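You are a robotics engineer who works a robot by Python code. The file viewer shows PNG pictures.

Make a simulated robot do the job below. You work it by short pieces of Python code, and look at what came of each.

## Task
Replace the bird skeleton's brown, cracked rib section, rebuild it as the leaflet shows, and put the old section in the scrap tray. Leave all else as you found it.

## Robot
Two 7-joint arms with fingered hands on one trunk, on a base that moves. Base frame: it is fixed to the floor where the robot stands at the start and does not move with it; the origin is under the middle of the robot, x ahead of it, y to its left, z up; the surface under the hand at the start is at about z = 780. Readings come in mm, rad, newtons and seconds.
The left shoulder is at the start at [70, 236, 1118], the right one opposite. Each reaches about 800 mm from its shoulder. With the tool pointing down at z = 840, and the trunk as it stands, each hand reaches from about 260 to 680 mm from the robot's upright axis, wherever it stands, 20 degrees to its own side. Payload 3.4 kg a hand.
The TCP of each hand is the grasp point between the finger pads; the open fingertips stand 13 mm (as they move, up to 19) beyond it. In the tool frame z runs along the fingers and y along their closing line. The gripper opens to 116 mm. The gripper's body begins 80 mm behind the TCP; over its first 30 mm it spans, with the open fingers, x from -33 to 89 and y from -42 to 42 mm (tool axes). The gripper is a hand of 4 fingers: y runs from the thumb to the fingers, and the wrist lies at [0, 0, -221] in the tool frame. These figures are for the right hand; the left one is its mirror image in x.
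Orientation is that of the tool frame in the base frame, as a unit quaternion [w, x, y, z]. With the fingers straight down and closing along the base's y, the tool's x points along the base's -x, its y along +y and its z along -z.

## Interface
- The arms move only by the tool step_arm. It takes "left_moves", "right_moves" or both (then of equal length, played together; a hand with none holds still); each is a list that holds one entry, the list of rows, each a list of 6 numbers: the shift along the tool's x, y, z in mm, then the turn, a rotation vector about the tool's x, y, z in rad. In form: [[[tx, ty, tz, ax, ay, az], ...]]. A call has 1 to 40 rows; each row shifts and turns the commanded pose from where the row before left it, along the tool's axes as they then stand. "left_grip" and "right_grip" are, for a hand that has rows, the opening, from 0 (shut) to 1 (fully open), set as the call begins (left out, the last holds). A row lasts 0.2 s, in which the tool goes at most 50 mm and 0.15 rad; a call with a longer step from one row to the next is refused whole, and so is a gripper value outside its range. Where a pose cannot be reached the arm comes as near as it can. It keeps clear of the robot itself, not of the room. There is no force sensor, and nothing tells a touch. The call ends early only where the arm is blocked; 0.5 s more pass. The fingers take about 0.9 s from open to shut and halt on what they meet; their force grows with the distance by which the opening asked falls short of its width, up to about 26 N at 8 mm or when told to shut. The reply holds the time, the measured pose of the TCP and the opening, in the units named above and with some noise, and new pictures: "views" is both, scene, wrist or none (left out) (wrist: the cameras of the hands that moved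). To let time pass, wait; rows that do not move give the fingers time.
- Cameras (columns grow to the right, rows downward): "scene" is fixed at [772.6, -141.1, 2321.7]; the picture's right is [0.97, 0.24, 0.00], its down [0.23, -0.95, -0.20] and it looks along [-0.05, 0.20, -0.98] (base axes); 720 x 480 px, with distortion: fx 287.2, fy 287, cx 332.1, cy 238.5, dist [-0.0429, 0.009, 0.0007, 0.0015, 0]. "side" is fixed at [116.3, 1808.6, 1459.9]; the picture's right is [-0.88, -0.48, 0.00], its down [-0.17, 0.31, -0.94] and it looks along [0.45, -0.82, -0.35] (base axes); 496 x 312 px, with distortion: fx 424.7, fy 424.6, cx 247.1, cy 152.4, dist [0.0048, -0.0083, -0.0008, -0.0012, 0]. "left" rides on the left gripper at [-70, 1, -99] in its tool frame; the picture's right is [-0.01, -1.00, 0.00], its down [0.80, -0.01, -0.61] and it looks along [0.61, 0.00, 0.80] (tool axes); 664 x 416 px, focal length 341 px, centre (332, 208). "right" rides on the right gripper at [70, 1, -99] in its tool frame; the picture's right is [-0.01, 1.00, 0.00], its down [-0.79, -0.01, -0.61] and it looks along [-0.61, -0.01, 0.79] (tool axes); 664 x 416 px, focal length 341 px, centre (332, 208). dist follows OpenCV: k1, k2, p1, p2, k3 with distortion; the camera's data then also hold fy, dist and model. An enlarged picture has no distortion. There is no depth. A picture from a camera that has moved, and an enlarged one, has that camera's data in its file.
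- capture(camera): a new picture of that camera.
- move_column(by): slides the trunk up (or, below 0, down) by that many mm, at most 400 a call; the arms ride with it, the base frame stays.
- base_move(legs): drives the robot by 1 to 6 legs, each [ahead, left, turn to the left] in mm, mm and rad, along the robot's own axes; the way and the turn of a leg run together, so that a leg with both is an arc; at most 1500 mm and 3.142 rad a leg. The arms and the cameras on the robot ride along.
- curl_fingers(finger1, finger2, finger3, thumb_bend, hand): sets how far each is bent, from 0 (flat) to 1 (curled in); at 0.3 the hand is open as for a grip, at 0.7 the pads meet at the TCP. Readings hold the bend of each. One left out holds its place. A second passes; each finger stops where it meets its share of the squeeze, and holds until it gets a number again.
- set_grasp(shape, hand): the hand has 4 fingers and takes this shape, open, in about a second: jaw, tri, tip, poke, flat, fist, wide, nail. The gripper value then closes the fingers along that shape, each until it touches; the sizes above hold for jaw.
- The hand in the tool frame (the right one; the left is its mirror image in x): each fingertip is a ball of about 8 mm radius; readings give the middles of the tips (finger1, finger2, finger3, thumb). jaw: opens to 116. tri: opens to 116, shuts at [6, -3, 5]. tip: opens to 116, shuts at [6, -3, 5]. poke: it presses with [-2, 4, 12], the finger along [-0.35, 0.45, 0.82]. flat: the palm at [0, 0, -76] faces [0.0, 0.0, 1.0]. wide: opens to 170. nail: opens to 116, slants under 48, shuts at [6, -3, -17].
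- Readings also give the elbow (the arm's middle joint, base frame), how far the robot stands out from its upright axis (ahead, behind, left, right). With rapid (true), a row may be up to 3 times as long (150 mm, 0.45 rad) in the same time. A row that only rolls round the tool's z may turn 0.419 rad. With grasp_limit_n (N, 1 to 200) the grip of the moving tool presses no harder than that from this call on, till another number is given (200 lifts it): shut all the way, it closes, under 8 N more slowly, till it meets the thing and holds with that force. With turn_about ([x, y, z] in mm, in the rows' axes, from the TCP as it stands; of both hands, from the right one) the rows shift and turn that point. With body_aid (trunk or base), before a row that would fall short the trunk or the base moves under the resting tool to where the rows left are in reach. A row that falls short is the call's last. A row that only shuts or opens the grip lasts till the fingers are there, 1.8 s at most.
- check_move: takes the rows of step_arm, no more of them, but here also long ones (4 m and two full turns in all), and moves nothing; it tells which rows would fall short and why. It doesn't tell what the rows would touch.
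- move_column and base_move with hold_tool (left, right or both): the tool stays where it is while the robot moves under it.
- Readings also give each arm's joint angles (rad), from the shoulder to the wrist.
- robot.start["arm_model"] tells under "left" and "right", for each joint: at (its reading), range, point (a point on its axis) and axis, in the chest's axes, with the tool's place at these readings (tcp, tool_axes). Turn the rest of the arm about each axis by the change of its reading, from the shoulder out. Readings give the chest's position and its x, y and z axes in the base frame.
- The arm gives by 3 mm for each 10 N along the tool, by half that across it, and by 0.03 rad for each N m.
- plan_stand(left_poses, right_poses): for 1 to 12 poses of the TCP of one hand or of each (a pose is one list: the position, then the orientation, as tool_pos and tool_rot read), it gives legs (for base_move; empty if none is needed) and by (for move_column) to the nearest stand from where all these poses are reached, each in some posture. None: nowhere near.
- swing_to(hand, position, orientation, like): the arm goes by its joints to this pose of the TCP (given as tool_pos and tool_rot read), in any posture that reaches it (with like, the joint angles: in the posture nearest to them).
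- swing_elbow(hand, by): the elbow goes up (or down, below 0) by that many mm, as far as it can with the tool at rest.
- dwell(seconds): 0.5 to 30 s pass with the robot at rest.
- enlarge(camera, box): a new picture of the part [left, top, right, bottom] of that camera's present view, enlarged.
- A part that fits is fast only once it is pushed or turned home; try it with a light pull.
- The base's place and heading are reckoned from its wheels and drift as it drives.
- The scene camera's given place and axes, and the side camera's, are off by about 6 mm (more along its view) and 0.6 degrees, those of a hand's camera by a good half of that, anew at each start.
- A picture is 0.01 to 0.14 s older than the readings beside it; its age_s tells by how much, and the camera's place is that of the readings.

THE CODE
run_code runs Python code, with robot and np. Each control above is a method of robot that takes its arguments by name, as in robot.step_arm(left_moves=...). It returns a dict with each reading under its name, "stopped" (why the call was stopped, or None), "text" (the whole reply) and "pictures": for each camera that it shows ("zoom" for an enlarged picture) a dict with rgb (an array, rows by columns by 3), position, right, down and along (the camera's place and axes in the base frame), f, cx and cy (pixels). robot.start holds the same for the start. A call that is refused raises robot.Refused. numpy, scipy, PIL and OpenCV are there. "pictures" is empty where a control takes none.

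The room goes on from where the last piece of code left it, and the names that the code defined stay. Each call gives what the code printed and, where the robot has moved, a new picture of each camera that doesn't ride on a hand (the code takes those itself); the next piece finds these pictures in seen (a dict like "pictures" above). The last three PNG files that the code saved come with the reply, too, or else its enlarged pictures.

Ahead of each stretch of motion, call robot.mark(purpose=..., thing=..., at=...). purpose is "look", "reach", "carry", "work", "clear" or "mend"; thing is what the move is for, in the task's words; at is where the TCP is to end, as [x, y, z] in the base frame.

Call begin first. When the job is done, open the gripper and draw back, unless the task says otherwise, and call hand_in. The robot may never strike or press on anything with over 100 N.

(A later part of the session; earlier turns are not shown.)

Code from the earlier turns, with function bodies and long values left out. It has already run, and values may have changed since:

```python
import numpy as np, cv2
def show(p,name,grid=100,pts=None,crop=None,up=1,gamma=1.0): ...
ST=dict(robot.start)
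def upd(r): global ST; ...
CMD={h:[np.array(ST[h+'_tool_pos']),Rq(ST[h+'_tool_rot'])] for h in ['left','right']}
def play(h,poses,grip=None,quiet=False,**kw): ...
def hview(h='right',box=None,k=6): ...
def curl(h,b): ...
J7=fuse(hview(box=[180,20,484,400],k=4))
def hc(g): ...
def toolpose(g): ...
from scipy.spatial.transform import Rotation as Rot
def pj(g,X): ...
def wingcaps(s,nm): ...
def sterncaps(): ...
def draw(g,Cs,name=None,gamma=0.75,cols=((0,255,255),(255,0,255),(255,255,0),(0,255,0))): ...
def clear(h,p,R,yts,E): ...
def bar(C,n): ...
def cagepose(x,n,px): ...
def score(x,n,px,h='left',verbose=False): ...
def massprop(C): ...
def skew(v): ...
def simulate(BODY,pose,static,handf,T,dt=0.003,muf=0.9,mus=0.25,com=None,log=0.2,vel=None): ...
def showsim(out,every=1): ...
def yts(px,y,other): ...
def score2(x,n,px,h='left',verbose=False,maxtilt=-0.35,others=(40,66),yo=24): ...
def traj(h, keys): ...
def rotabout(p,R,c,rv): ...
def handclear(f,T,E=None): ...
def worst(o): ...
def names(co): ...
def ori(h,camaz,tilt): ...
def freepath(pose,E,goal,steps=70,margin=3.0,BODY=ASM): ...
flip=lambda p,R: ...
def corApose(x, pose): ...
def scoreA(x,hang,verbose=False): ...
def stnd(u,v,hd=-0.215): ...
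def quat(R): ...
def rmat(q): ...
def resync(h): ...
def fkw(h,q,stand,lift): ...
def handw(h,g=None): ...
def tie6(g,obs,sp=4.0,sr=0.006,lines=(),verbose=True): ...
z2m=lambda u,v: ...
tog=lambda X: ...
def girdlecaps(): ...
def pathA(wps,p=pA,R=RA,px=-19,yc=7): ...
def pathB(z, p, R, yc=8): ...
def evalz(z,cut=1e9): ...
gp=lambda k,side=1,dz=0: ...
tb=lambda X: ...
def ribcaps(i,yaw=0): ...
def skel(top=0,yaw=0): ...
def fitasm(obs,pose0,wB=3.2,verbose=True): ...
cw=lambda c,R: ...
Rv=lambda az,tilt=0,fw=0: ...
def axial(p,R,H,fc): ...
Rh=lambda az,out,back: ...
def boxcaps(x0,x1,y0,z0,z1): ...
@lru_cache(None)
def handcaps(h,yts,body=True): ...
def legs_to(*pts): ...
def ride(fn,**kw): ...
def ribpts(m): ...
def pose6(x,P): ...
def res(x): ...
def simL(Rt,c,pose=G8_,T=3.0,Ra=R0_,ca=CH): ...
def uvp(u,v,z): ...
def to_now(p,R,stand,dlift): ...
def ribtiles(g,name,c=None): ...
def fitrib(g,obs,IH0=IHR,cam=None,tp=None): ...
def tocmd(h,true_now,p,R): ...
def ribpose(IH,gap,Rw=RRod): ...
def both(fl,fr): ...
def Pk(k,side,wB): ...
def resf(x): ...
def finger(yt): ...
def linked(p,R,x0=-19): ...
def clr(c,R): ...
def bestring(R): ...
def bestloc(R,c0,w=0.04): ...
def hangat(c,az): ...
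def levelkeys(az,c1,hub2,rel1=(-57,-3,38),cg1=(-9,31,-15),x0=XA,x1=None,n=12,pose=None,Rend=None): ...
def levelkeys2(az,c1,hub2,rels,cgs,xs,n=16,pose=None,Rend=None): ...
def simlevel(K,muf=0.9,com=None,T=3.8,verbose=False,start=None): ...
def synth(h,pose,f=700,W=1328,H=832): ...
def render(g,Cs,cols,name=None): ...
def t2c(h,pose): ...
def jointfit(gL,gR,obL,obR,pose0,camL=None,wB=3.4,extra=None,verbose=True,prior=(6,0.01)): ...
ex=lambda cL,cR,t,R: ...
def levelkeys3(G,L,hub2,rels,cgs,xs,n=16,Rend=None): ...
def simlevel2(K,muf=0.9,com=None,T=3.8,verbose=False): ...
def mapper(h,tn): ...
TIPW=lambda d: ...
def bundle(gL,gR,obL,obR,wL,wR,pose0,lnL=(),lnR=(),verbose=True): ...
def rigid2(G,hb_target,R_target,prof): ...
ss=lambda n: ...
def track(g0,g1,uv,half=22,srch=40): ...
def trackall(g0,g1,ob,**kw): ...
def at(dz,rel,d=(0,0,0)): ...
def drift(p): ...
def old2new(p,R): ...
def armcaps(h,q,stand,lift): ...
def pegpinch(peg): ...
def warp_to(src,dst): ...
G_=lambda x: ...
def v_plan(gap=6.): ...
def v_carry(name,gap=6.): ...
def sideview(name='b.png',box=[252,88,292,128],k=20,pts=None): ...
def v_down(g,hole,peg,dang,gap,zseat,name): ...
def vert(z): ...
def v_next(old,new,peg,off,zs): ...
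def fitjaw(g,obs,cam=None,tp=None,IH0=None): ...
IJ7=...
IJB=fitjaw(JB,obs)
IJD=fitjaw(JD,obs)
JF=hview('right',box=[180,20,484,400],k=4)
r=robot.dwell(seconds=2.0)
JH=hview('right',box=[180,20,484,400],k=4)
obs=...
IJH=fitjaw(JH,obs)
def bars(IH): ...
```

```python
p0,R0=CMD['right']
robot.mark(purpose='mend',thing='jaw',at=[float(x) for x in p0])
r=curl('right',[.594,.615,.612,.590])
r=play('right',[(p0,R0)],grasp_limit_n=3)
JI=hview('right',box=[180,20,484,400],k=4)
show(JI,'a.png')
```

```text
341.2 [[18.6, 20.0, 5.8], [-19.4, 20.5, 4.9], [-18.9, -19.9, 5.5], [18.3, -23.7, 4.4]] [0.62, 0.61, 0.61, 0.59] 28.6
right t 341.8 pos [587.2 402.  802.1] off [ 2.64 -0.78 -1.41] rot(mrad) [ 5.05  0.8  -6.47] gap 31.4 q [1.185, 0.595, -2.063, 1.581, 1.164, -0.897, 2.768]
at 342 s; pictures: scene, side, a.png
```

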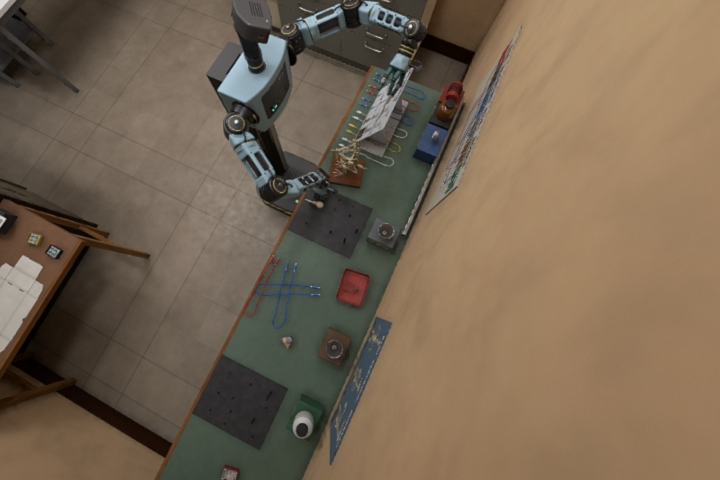

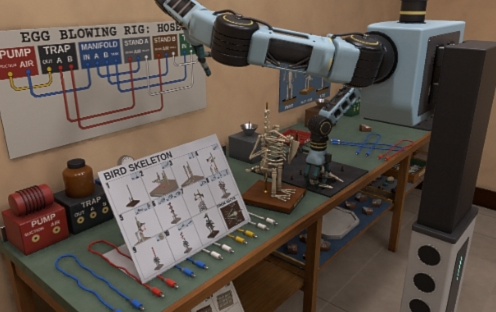

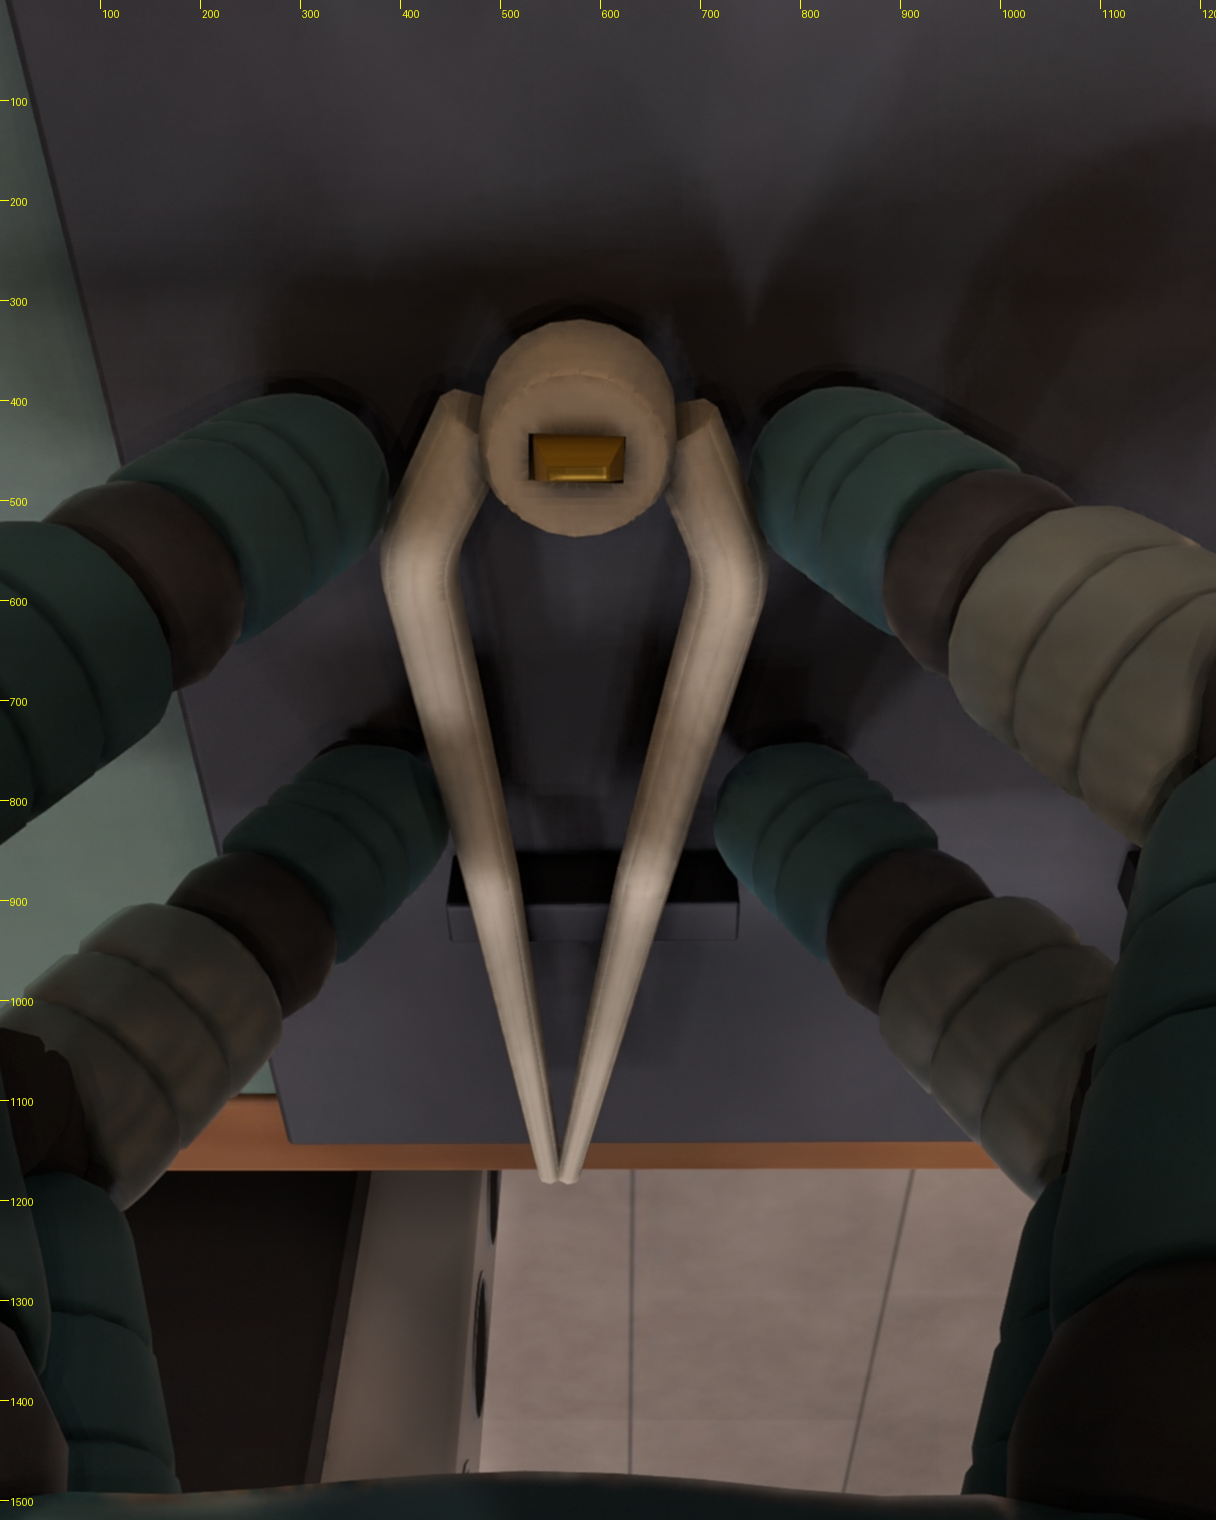

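```python
robot.mark(purpose='reach',thing='jaw',at=[float(x) for x in CMD['right'][0]])
r=curl('right',[.616,.640,.636,.614])
JJ=hview('right',box=[180,20,484,400],k=4)
show(JJ,'a.png')
```

```text
342.8 [[19.0, 22.0, 4.9], [-19.6, 20.0, 5.1], [-18.3, -20.5, 5.1], [17.5, -20.6, 4.8]] [0.59, 0.62, 0.62, 0.61] 29.6
at 343 s; pictures: scene, side, a.png
```

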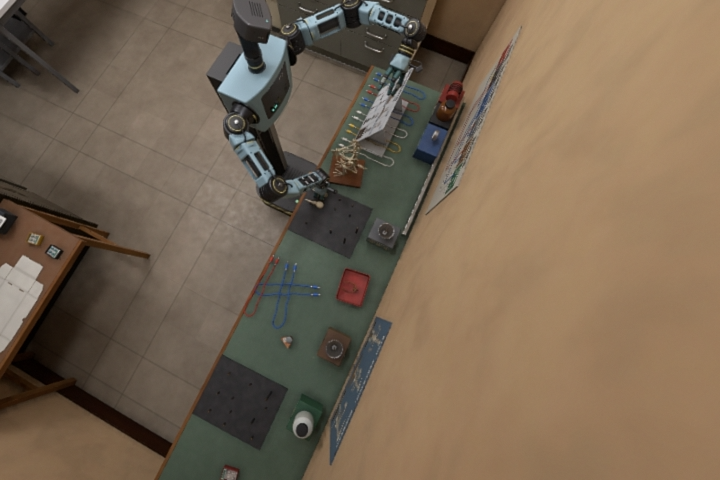

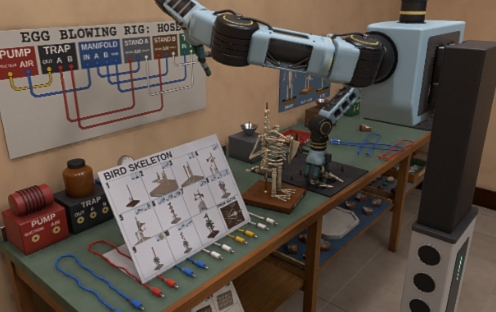

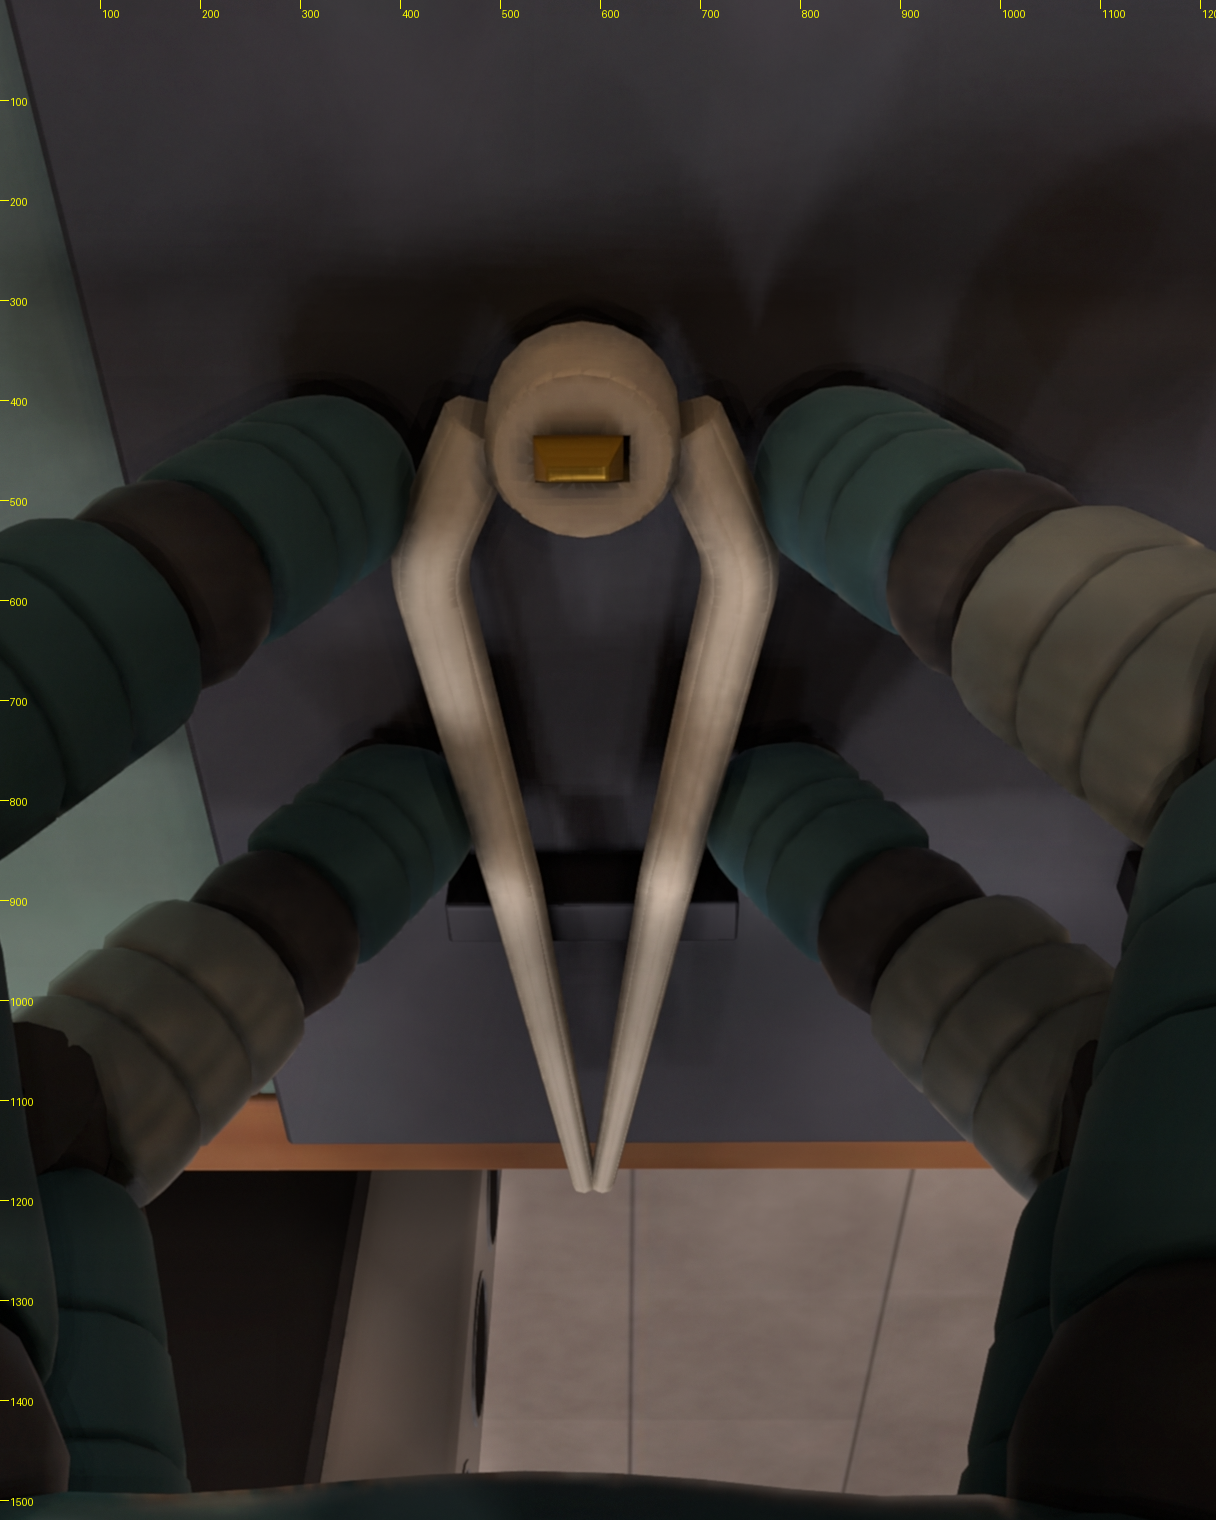

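```python
p0,R0=CMD['right']
hubT=np.array([24.5,0,4.0])
def lifted(p0,R0,dz,th,c=hubT):
    R=R0@Rot.from_rotvec([0,np.radians(th),0]).as_matrix()
    return (p0+R0@c-R@c+np.array([0,0,dz]),R)
PJ0=(p0.copy(),R0.copy())
Q=[lifted(p0,R0,dz,th) for dz,th in [(2.2,.7),(4.8,1.5),(8,2.2)]]
robot.mark(purpose='carry',thing='jaw',at=[float(x) for x in Q[-1][0]])
r=play('right',Q)
JK=hview('right',box=[180,20,484,400],k=4)
print(ST['right_fingertips'],ST['right_bend'])
show(JK,'a.png')
```

```text
right t 344.0 pos [588.1 400.9 809.8] off [ 3.68 -1.91 -0.77] rot(mrad) [ 2.82 -2.81 -2.42] gap 29.4 q [1.166, 0.632, -2.028, 1.637, 1.073, -0.922, 2.819]
[[19.0, 22.0, 4.9], [-19.6, 20.0, 5.1], [-18.3, -20.5, 5.1], [17.5, -20.6, 4.8]] [0.59, 0.62, 0.63, 0.62]
at 344 s; pictures: scene, side, a.png
```

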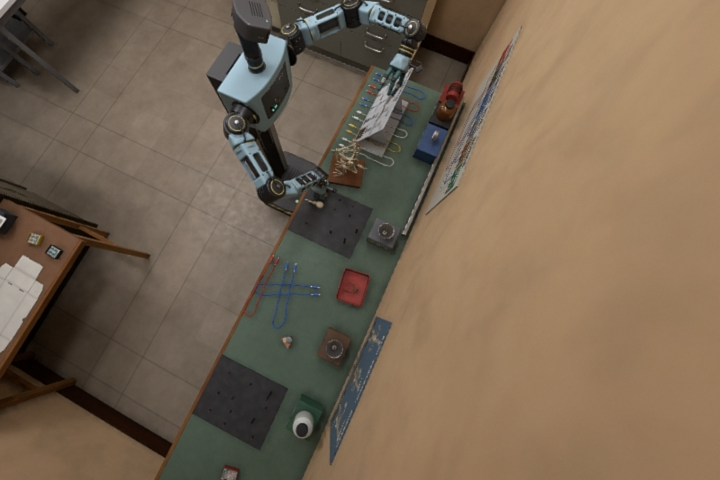

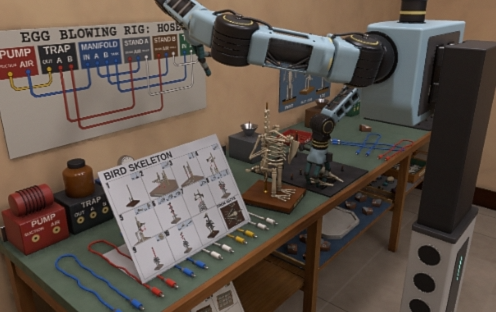

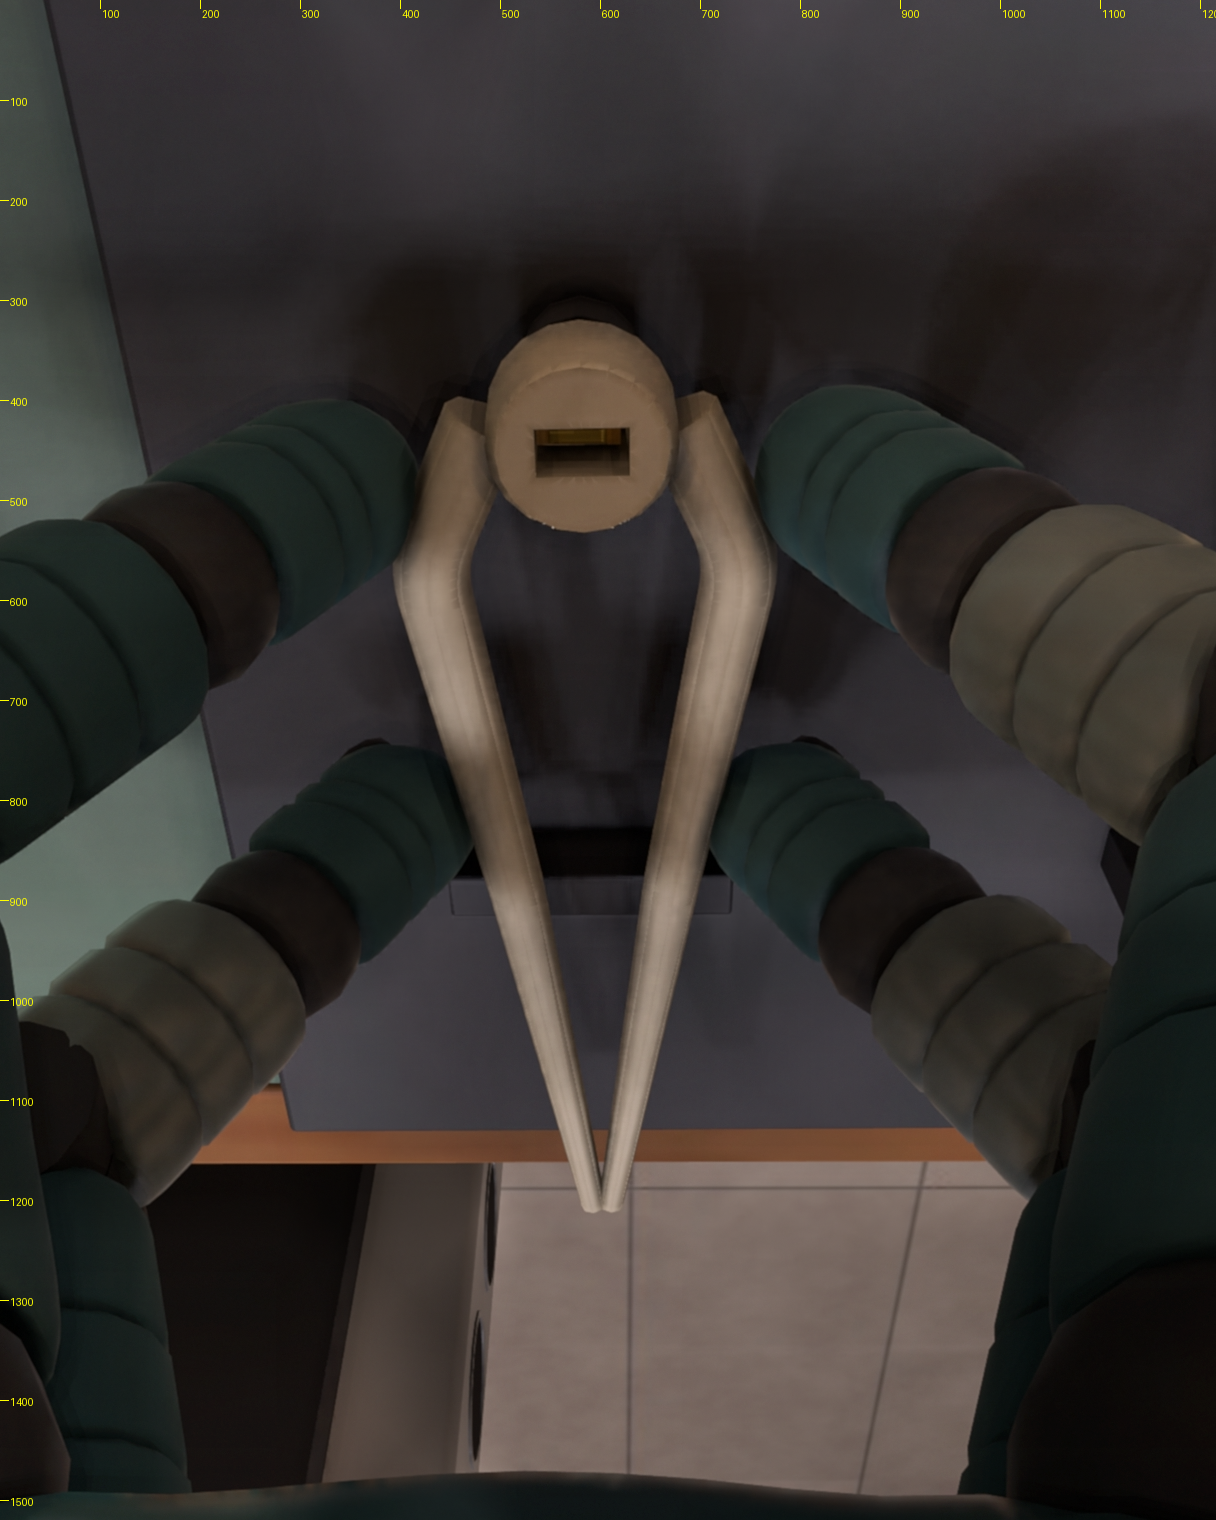

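```python
show(JK,'a.png',grid=20,crop=[300,280,850,620],up=2.6,gamma=0.7)
show(JK,'b.png',grid=20,crop=[540,1130,700,1250],up=5,gamma=0.7)
obs=dict(bl=(534,429),br=(629.5,427.5),fl=(536,477),fr=(630,475),tipL=(592,1209),tipR=(612,1209),rootL=(459,397),rootR=(704,391))
IJK=fitjaw(JK,obs); bars(IJK)
```

```text
res [-0.5 -0.1  0.1 -0.9 -0.2  0.6 -0.1  0.5 -0.   0.  -0.  -0.1  1.9 -0.2  0.1 -0.1  0.8] 
 hub top in tool [23.96  0.7   1.33] rot [ 0.88 -5.92 -0.3 ] sd [0.26 0.03 0.57 0.67 0.27 0.1 ]
nearL [ 17.5 -10.3   5. ]; nearR [17.6 11.6  5.4]; farL [-20.3  -6.8   1.4]; farR [-20.3   8.6   1.6];
at 344 s; pictures: a.png, b.png
```

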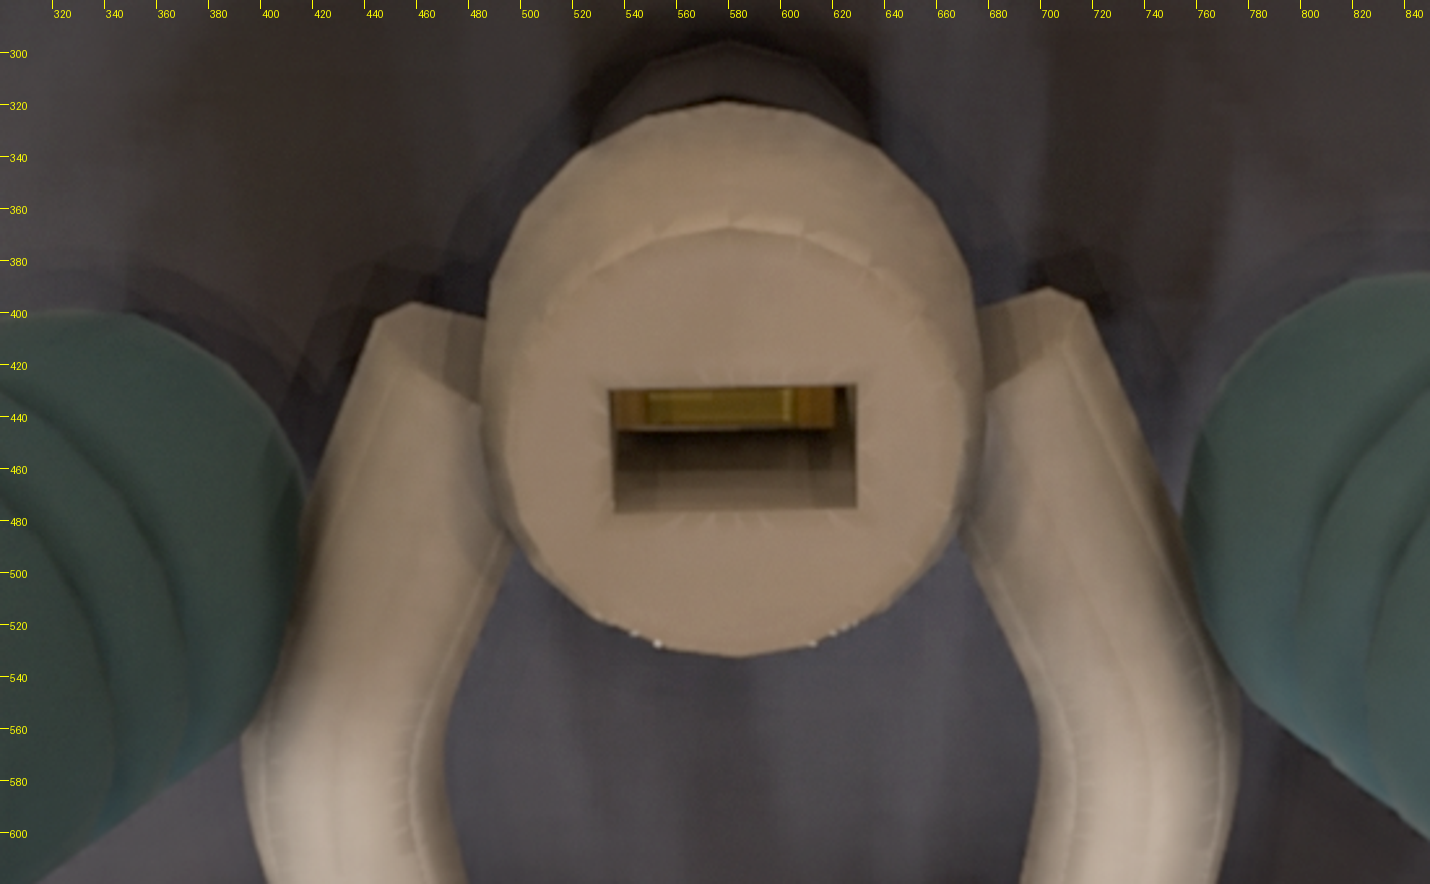

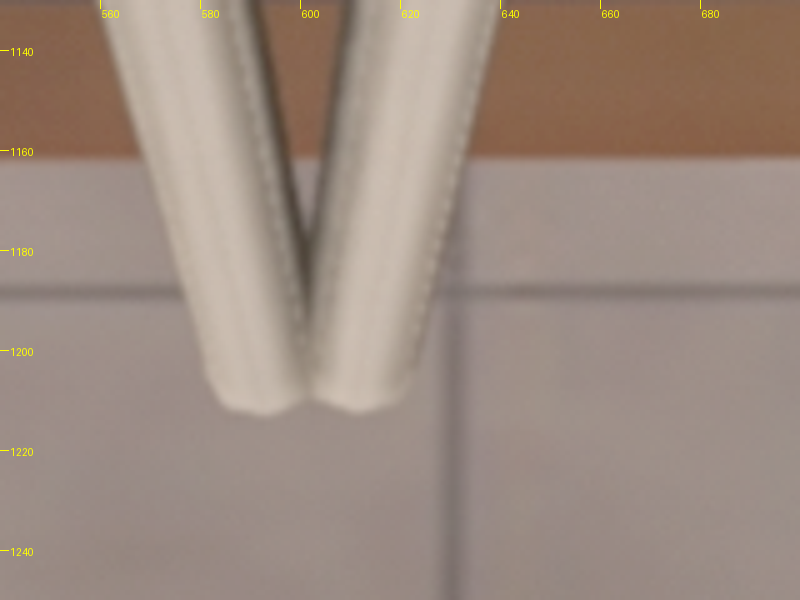

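```python
p0,R0=PJ0
Q=[lifted(p0,R0,dz,th) for dz,th in [(11,3.0),(14.5,3.6),(18,3.8)]]
robot.mark(purpose='carry',thing='jaw',at=[float(x) for x in Q[-1][0]])
r=play('right',Q)
JL=hview('right',box=[180,20,484,400],k=4)
print(ST['right_fingertips'],ST['right_bend'])
show(JL,'a.png',grid=20,crop=[300,220,850,620],up=2.4,gamma=0.7)
show(JL,'b.png',grid=20,crop=[540,1150,700,1270],up=5,gamma=0.7)
```

```text
right t 345.2 pos [586.5 403.5 817.6] off [ 2.16  0.67 -2.28] rot(mrad) [ 6.11 -1.38 -6.26] gap 29.6 q [1.178, 0.656, -2.026, 1.693, 1.025, -0.934, 2.864]
[[19.0, 22.0, 4.9], [-19.6, 20.0, 5.1], [-18.3, -20.5, 5.1], [19.1, -20.7, 4.8]] [0.59, 0.62, 0.63, 0.62]
at 345 s; pictures: scene, side, a.png, b.png
```

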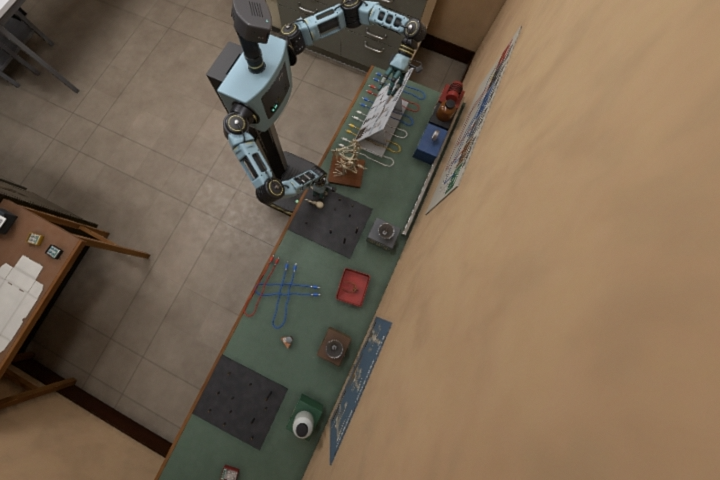

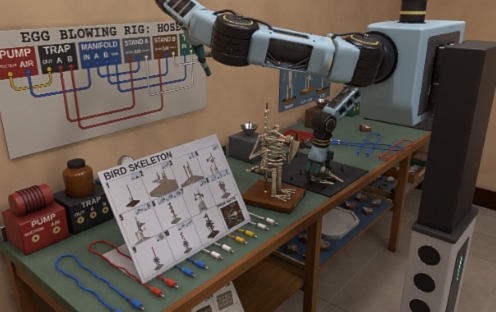

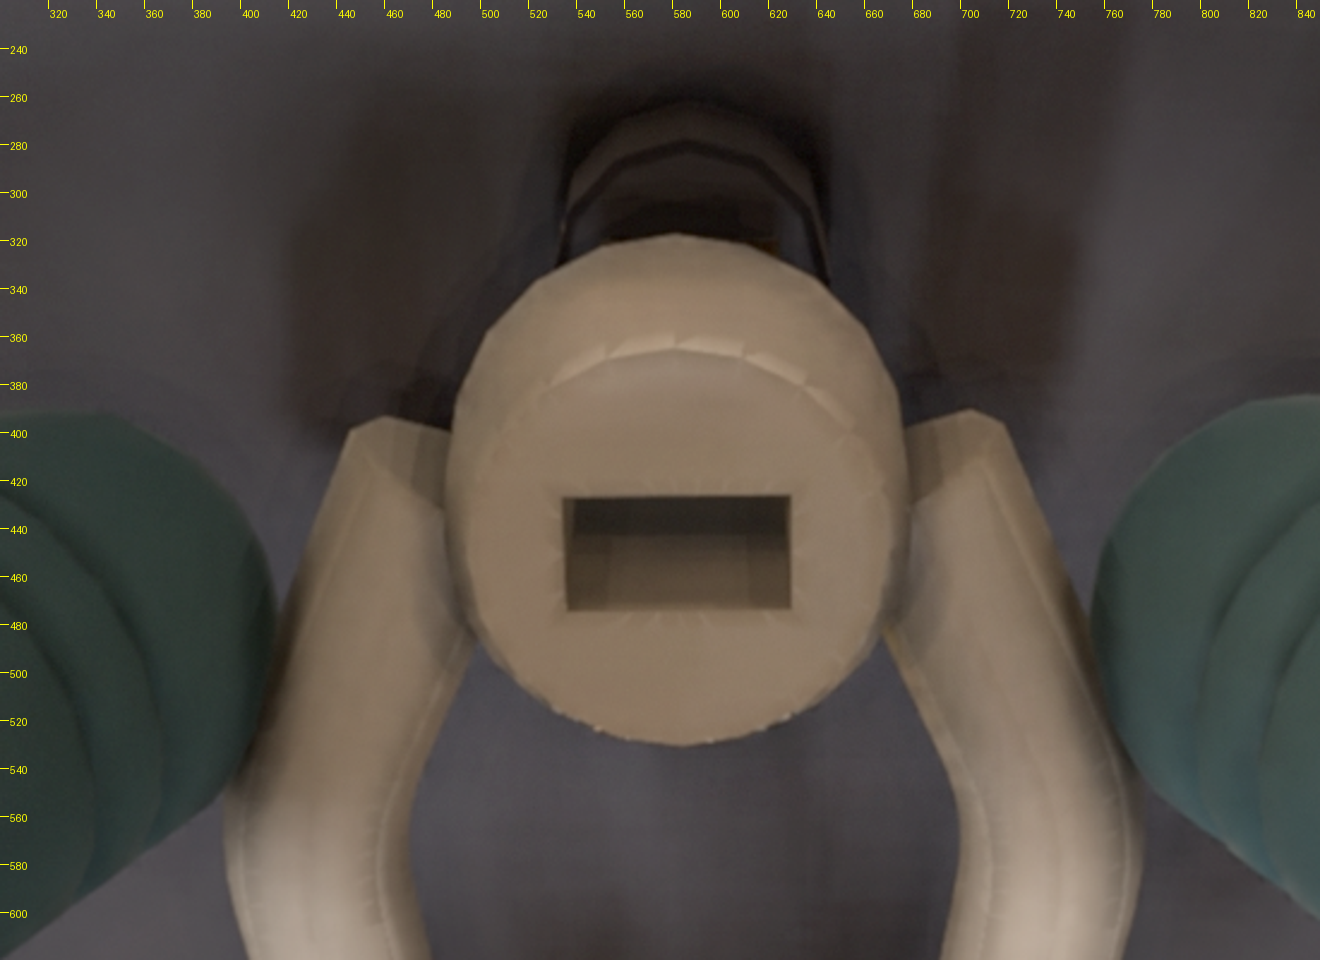

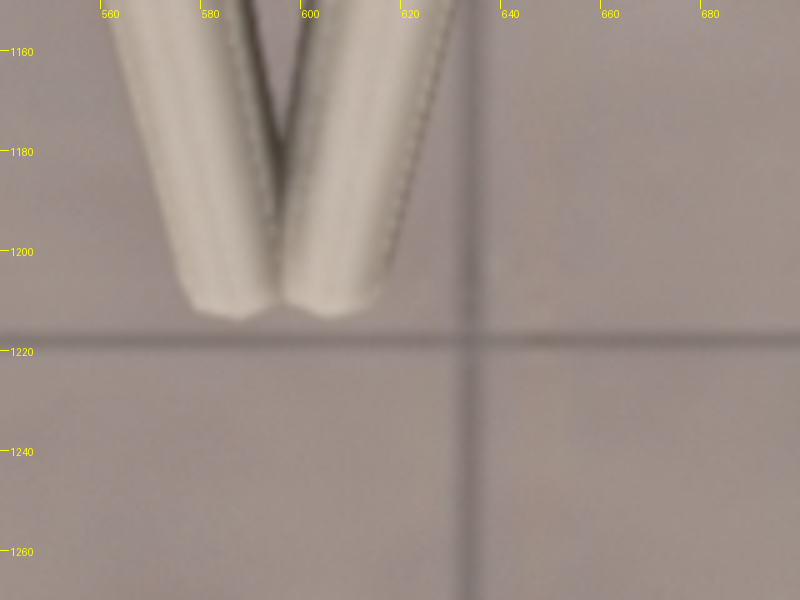

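```python
obs=dict(bl=(534.5,427),br=(629.5,426),fl=(536,474.5),fr=(629.5,473.5),tipL=(586.5,1210.5),tipR=(606,1210.5),rootL=(461,393),rootR=(705,390.5))
IJL=fitjaw(JL,obs); bars(IJL)
tJ=toolpose(JJ); tL=toolpose(JL); tF=toolpose(JF)
print(tJ[0],tL[0],JL['tp'],JL['cp'])
tipW=tJ[0]+tJ[1]@np.array([24.6,0.3,-3.05])
print('tip world',tipW,'in tool now',tL[1].T@(tipW-tL[0]))
print('hub bottom in tool',IJL[0]+IJL[1]@np.array([0,0,-10.4]))
cL=hc(JL)
for z in (0,-3,-12.7):
    print(z,pj(cL,tipW+np.array([0,0,z])+tJ[1][:,0]*1.75))
```

```text
res [-0.6 -0.6  0.1 -0.8 -0.1  0.7  0.2  0.5 -0.2 -0.   0.1 -0.1  1.6  0.5 -0.3  0.   0.4] 
 hub top in tool [23.89  0.7   1.86] rot [ 0.44 -6.33  0.12] sd [0.26 0.03 0.57 0.67 0.28 0.1 ]
nearL [ 17.5 -10.3   5.6]; nearR [17.4 11.6  5.7]; farL [-20.3  -7.1   1.6]; farR [-20.4   8.3   1.7]; 
[586.47 402.42 802.72] [586.28 403.21 818.81] [586.5 403.5 817.6] [584.34 402.83 819.88]
tip world [610.45 396.81 805.53] in tool now [24.19  1.07 14.68]
hub bottom in tool [22.74  0.62 12.19]
0 [587.82 365.06]
-3 [588.27 354.2 ]
-12.7 [589.61 321.96]
at 345 s; pictures: none, as the robot has not moved
```

```python
p0,R0=CMD['right']
Q=[(p0+R0@np.array(d),R0) for d in [(2.7,.2,0),(5.3,.4,0.3),(5.4,.4,2.6),(5.4,.4,4.8),(5.4,.4,6.8),(5.4,.4,8.6)]]
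robot.mark(purpose='mend',thing='jaw',at=[float(x) for x in Q[-1][0]])
r=play('right',Q)
JN=hview('right',box=[180,20,484,400],k=4)
print(ST['right_fingertips'],ST['right_bend'])
show(JN,'a.png')
```

```text
right t 346.9 pos [593.3 400.1 809.4] off [ 3.29 -1.09 -2.21] rot(mrad) [ 6.06 -1.38 -4.28] gap 29.3 q [1.162, 0.637, -2.019, 1.642, 1.038, -0.92, 2.834]
[[19.0, 22.0, 4.9], [-19.6, 20.0, 5.1], [-18.3, -20.5, 5.1], [19.1, -20.7, 4.8]] [0.59, 0.62, 0.63, 0.62]
at 347 s; pictures: scene, side, a.png
```

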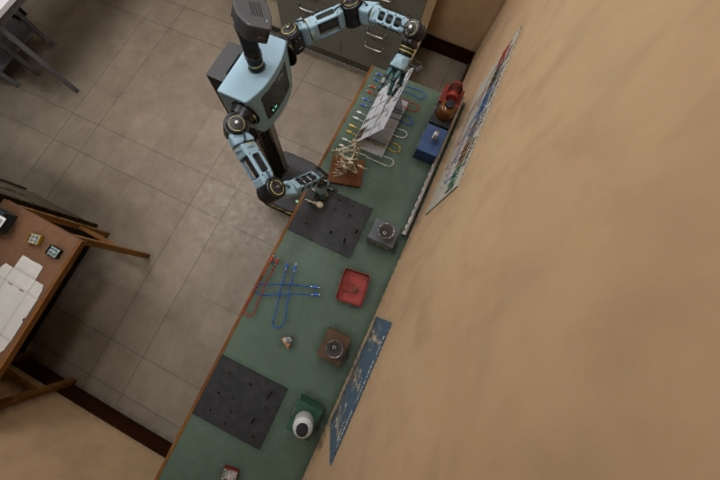

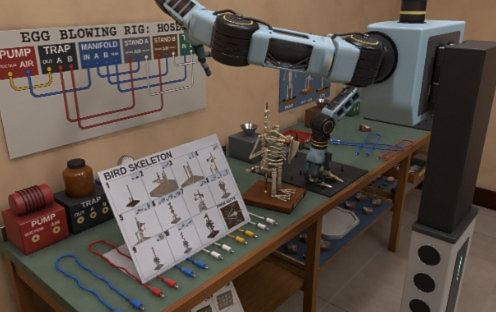

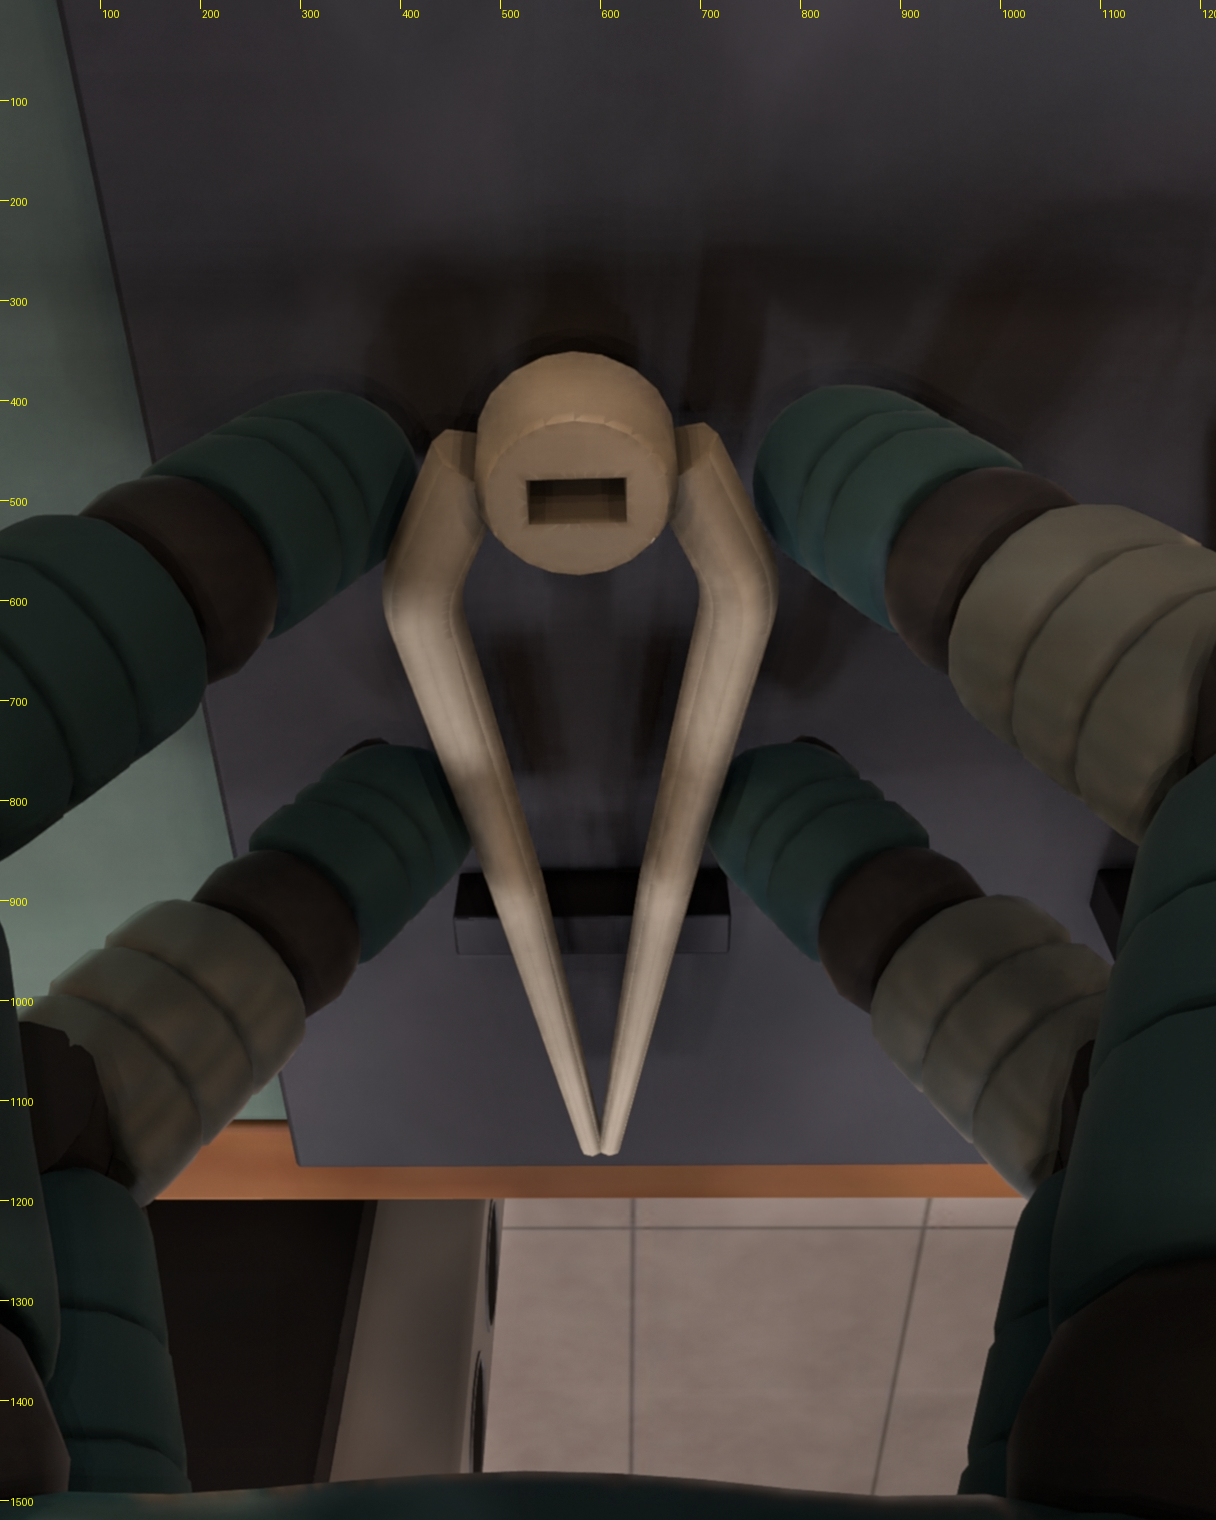

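```python
obs=dict(bl=(526.5,480),br=(626.5,477.5),fl=(529,524),fr=(627,521.5),tipL=(592,1152),tipR=(610,1152),rootL=(447,430),rootR=(703,423))
IJN=fitjaw(JN,obs); bars(IJN)
p0,R0=CMD['right']
r=play('right',[(p0,R0)],grasp_limit_n=200,quiet=True)
r=curl('right',[.617,.637,.627,.611])
JO=hview('right',box=[180,20,484,400],k=4)
show(JO,'a.png')
```

```text
res [-1.1 -1.9  0.3 -2.3 -0.5  1.2  0.3  0.9 -0.3 -0.2  0.3 -0.4  1.6  3.6  1.3  3.2  0.9] 
 hub top in tool [23.28  0.38 -5.75] rot [ 1.07  3.42 -0.5 ] sd [0.26 0.03 0.51 0.52 0.22 0.1 ]
nearL [ 17.5 -10.6  -1.1]; nearR [17.7 11.3 -0.7]; farL [-20.4  -7.    1.4]; farR [-20.3   8.3   1.7]; 
349.3 [[18.5, 22.4, 3.8], [-19.3, 14.9, 6.3], [-19.2, -23.0, 3.5], [19.1, -20.7, 4.8]] [0.61, 0.65, 0.6, 0.62] 27.9
at 349 s; pictures: scene, side, a.png
```

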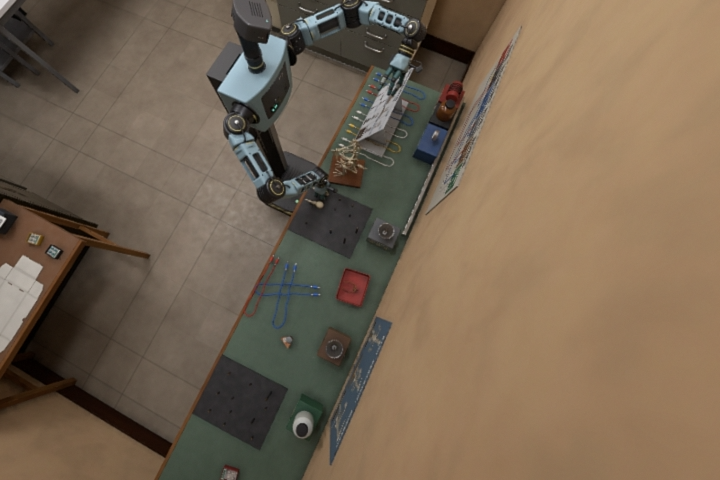

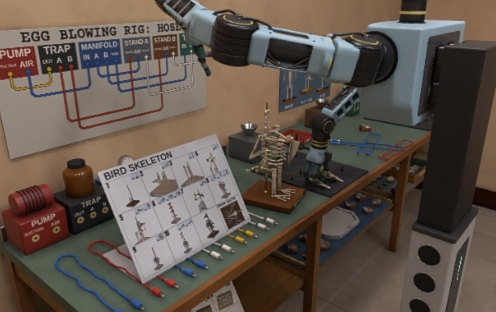

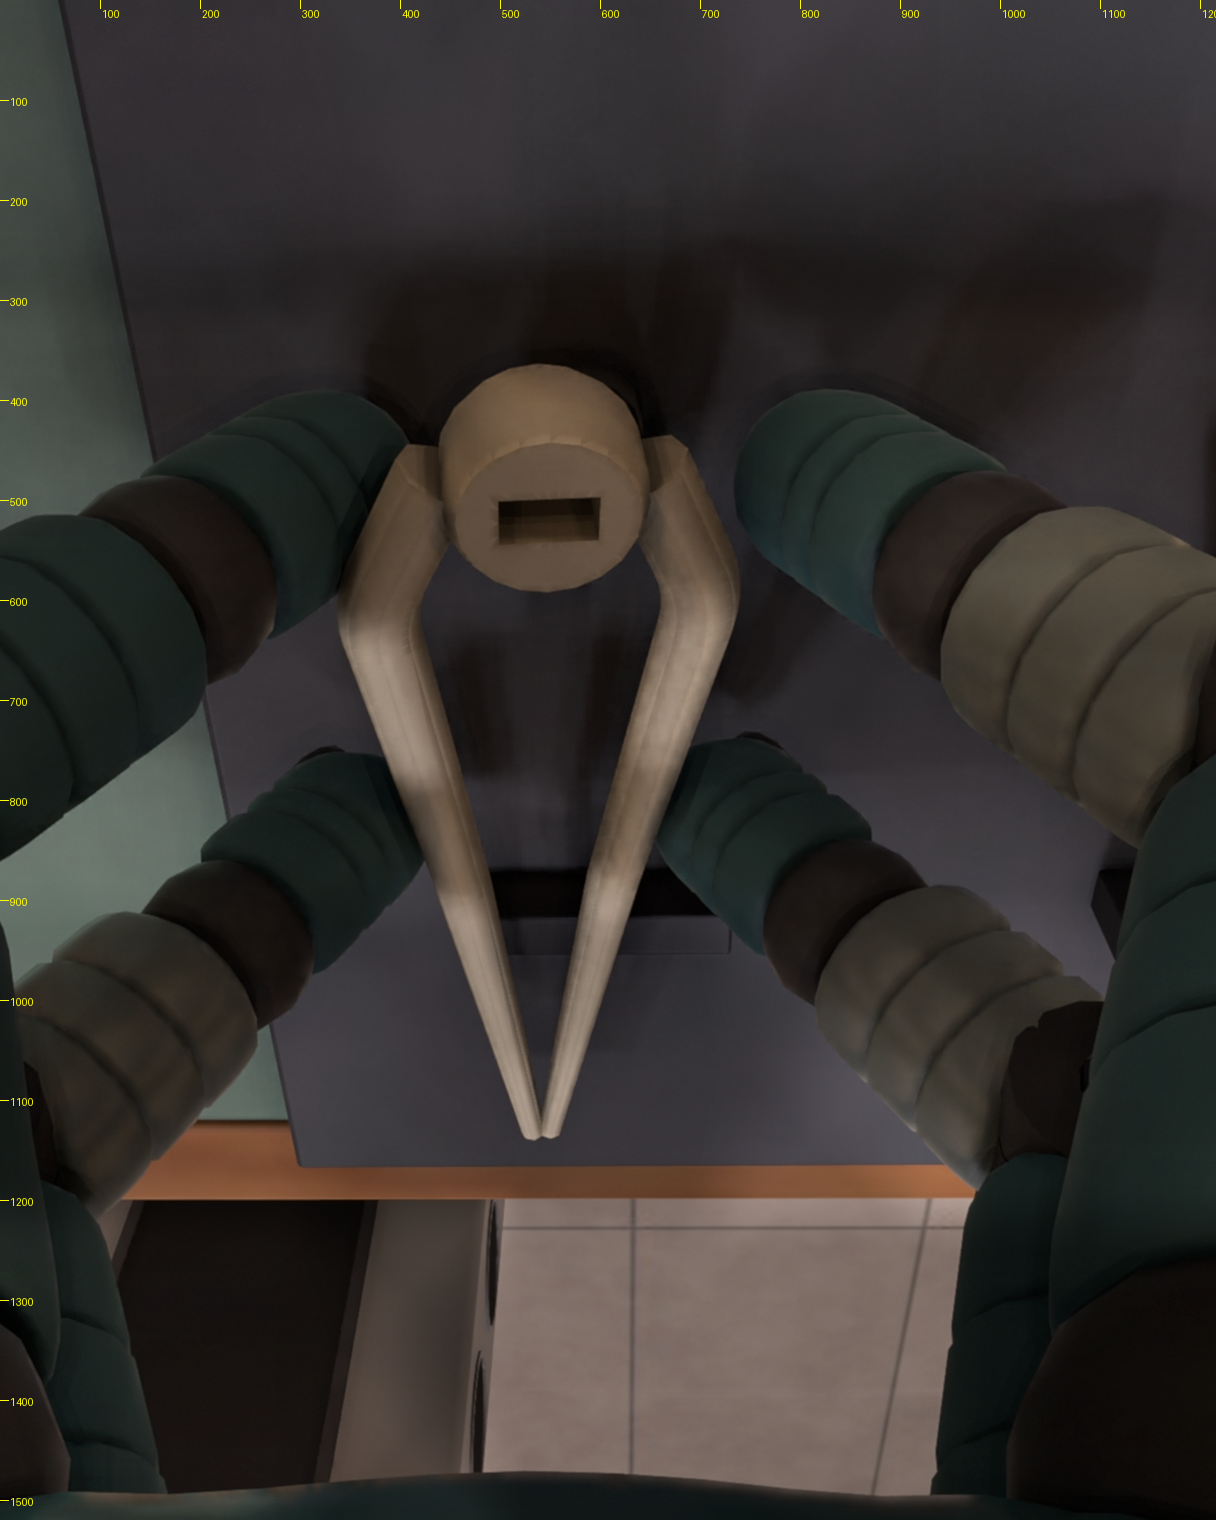

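```python
JQ=hview('right',box=[180,20,484,400],k=4)
show(JQ,'a.png')
print(JQ['t'],JO['t'])
print(ST['text'])
```

```text
349.3 349.3
t: 349.3
left_tool_pos: [814.8, 718.2, 1300.6]
left_tool_rot: [-0.018, 0.208, 0.895, -0.395]
left_finger_gap: 35.9
left_shape: fingers
left_bend: [0.7, 0.3, 0.3, 0.46]
left_fingertips: [[-18.4, 8.2, 5.2], [18.6, 65.7, 3.6], [18.6, -66.0, 4.4], [-19.6, -42.8, 4.1]]
left_joint angles: [1.819, 0.894, -1.539, 1.22, -0.733, 1.543, -1.363]
left_elbow: [591.5, 1007.7, 1372.4]
right_tool_pos: [593.6, 400.2, 809.2]
right_tool_rot: [0.0, 0.994, -0.109, 0.029]
right_finger_gap: 27.9
right_shape: fingers
right_bend: [0.61, 0.65, 0.6, 0.62]
right_fingertips: [[18.5, 22.4, 3.8], [-19.3, 14.9, 6.3], [-19.2, -23.0, 3.5], [19.1, -20.7, 4.8]]
right_joint angles: [1.162, 0.635, -2.019, 1.641, 1.04, -0.92, 2.834]
right_elbow: [426.9, 212.5, 1220.6]
trunk travel left (down, up): [-833.0, 107.0]
robot x, y, heading: [243.1, 648.3, -0.232]
stands out: [640.0, 263.0, 494.0, 452.0]
chest position: [245.5, 647.0, 1325.4]
chest axes: [[0.9733, -0.2294, -0.0029], [0.2294, 0.9733, -0.0005], [0.003, -0.0002, 1.0]]
at 349 s; pictures: a.png
```

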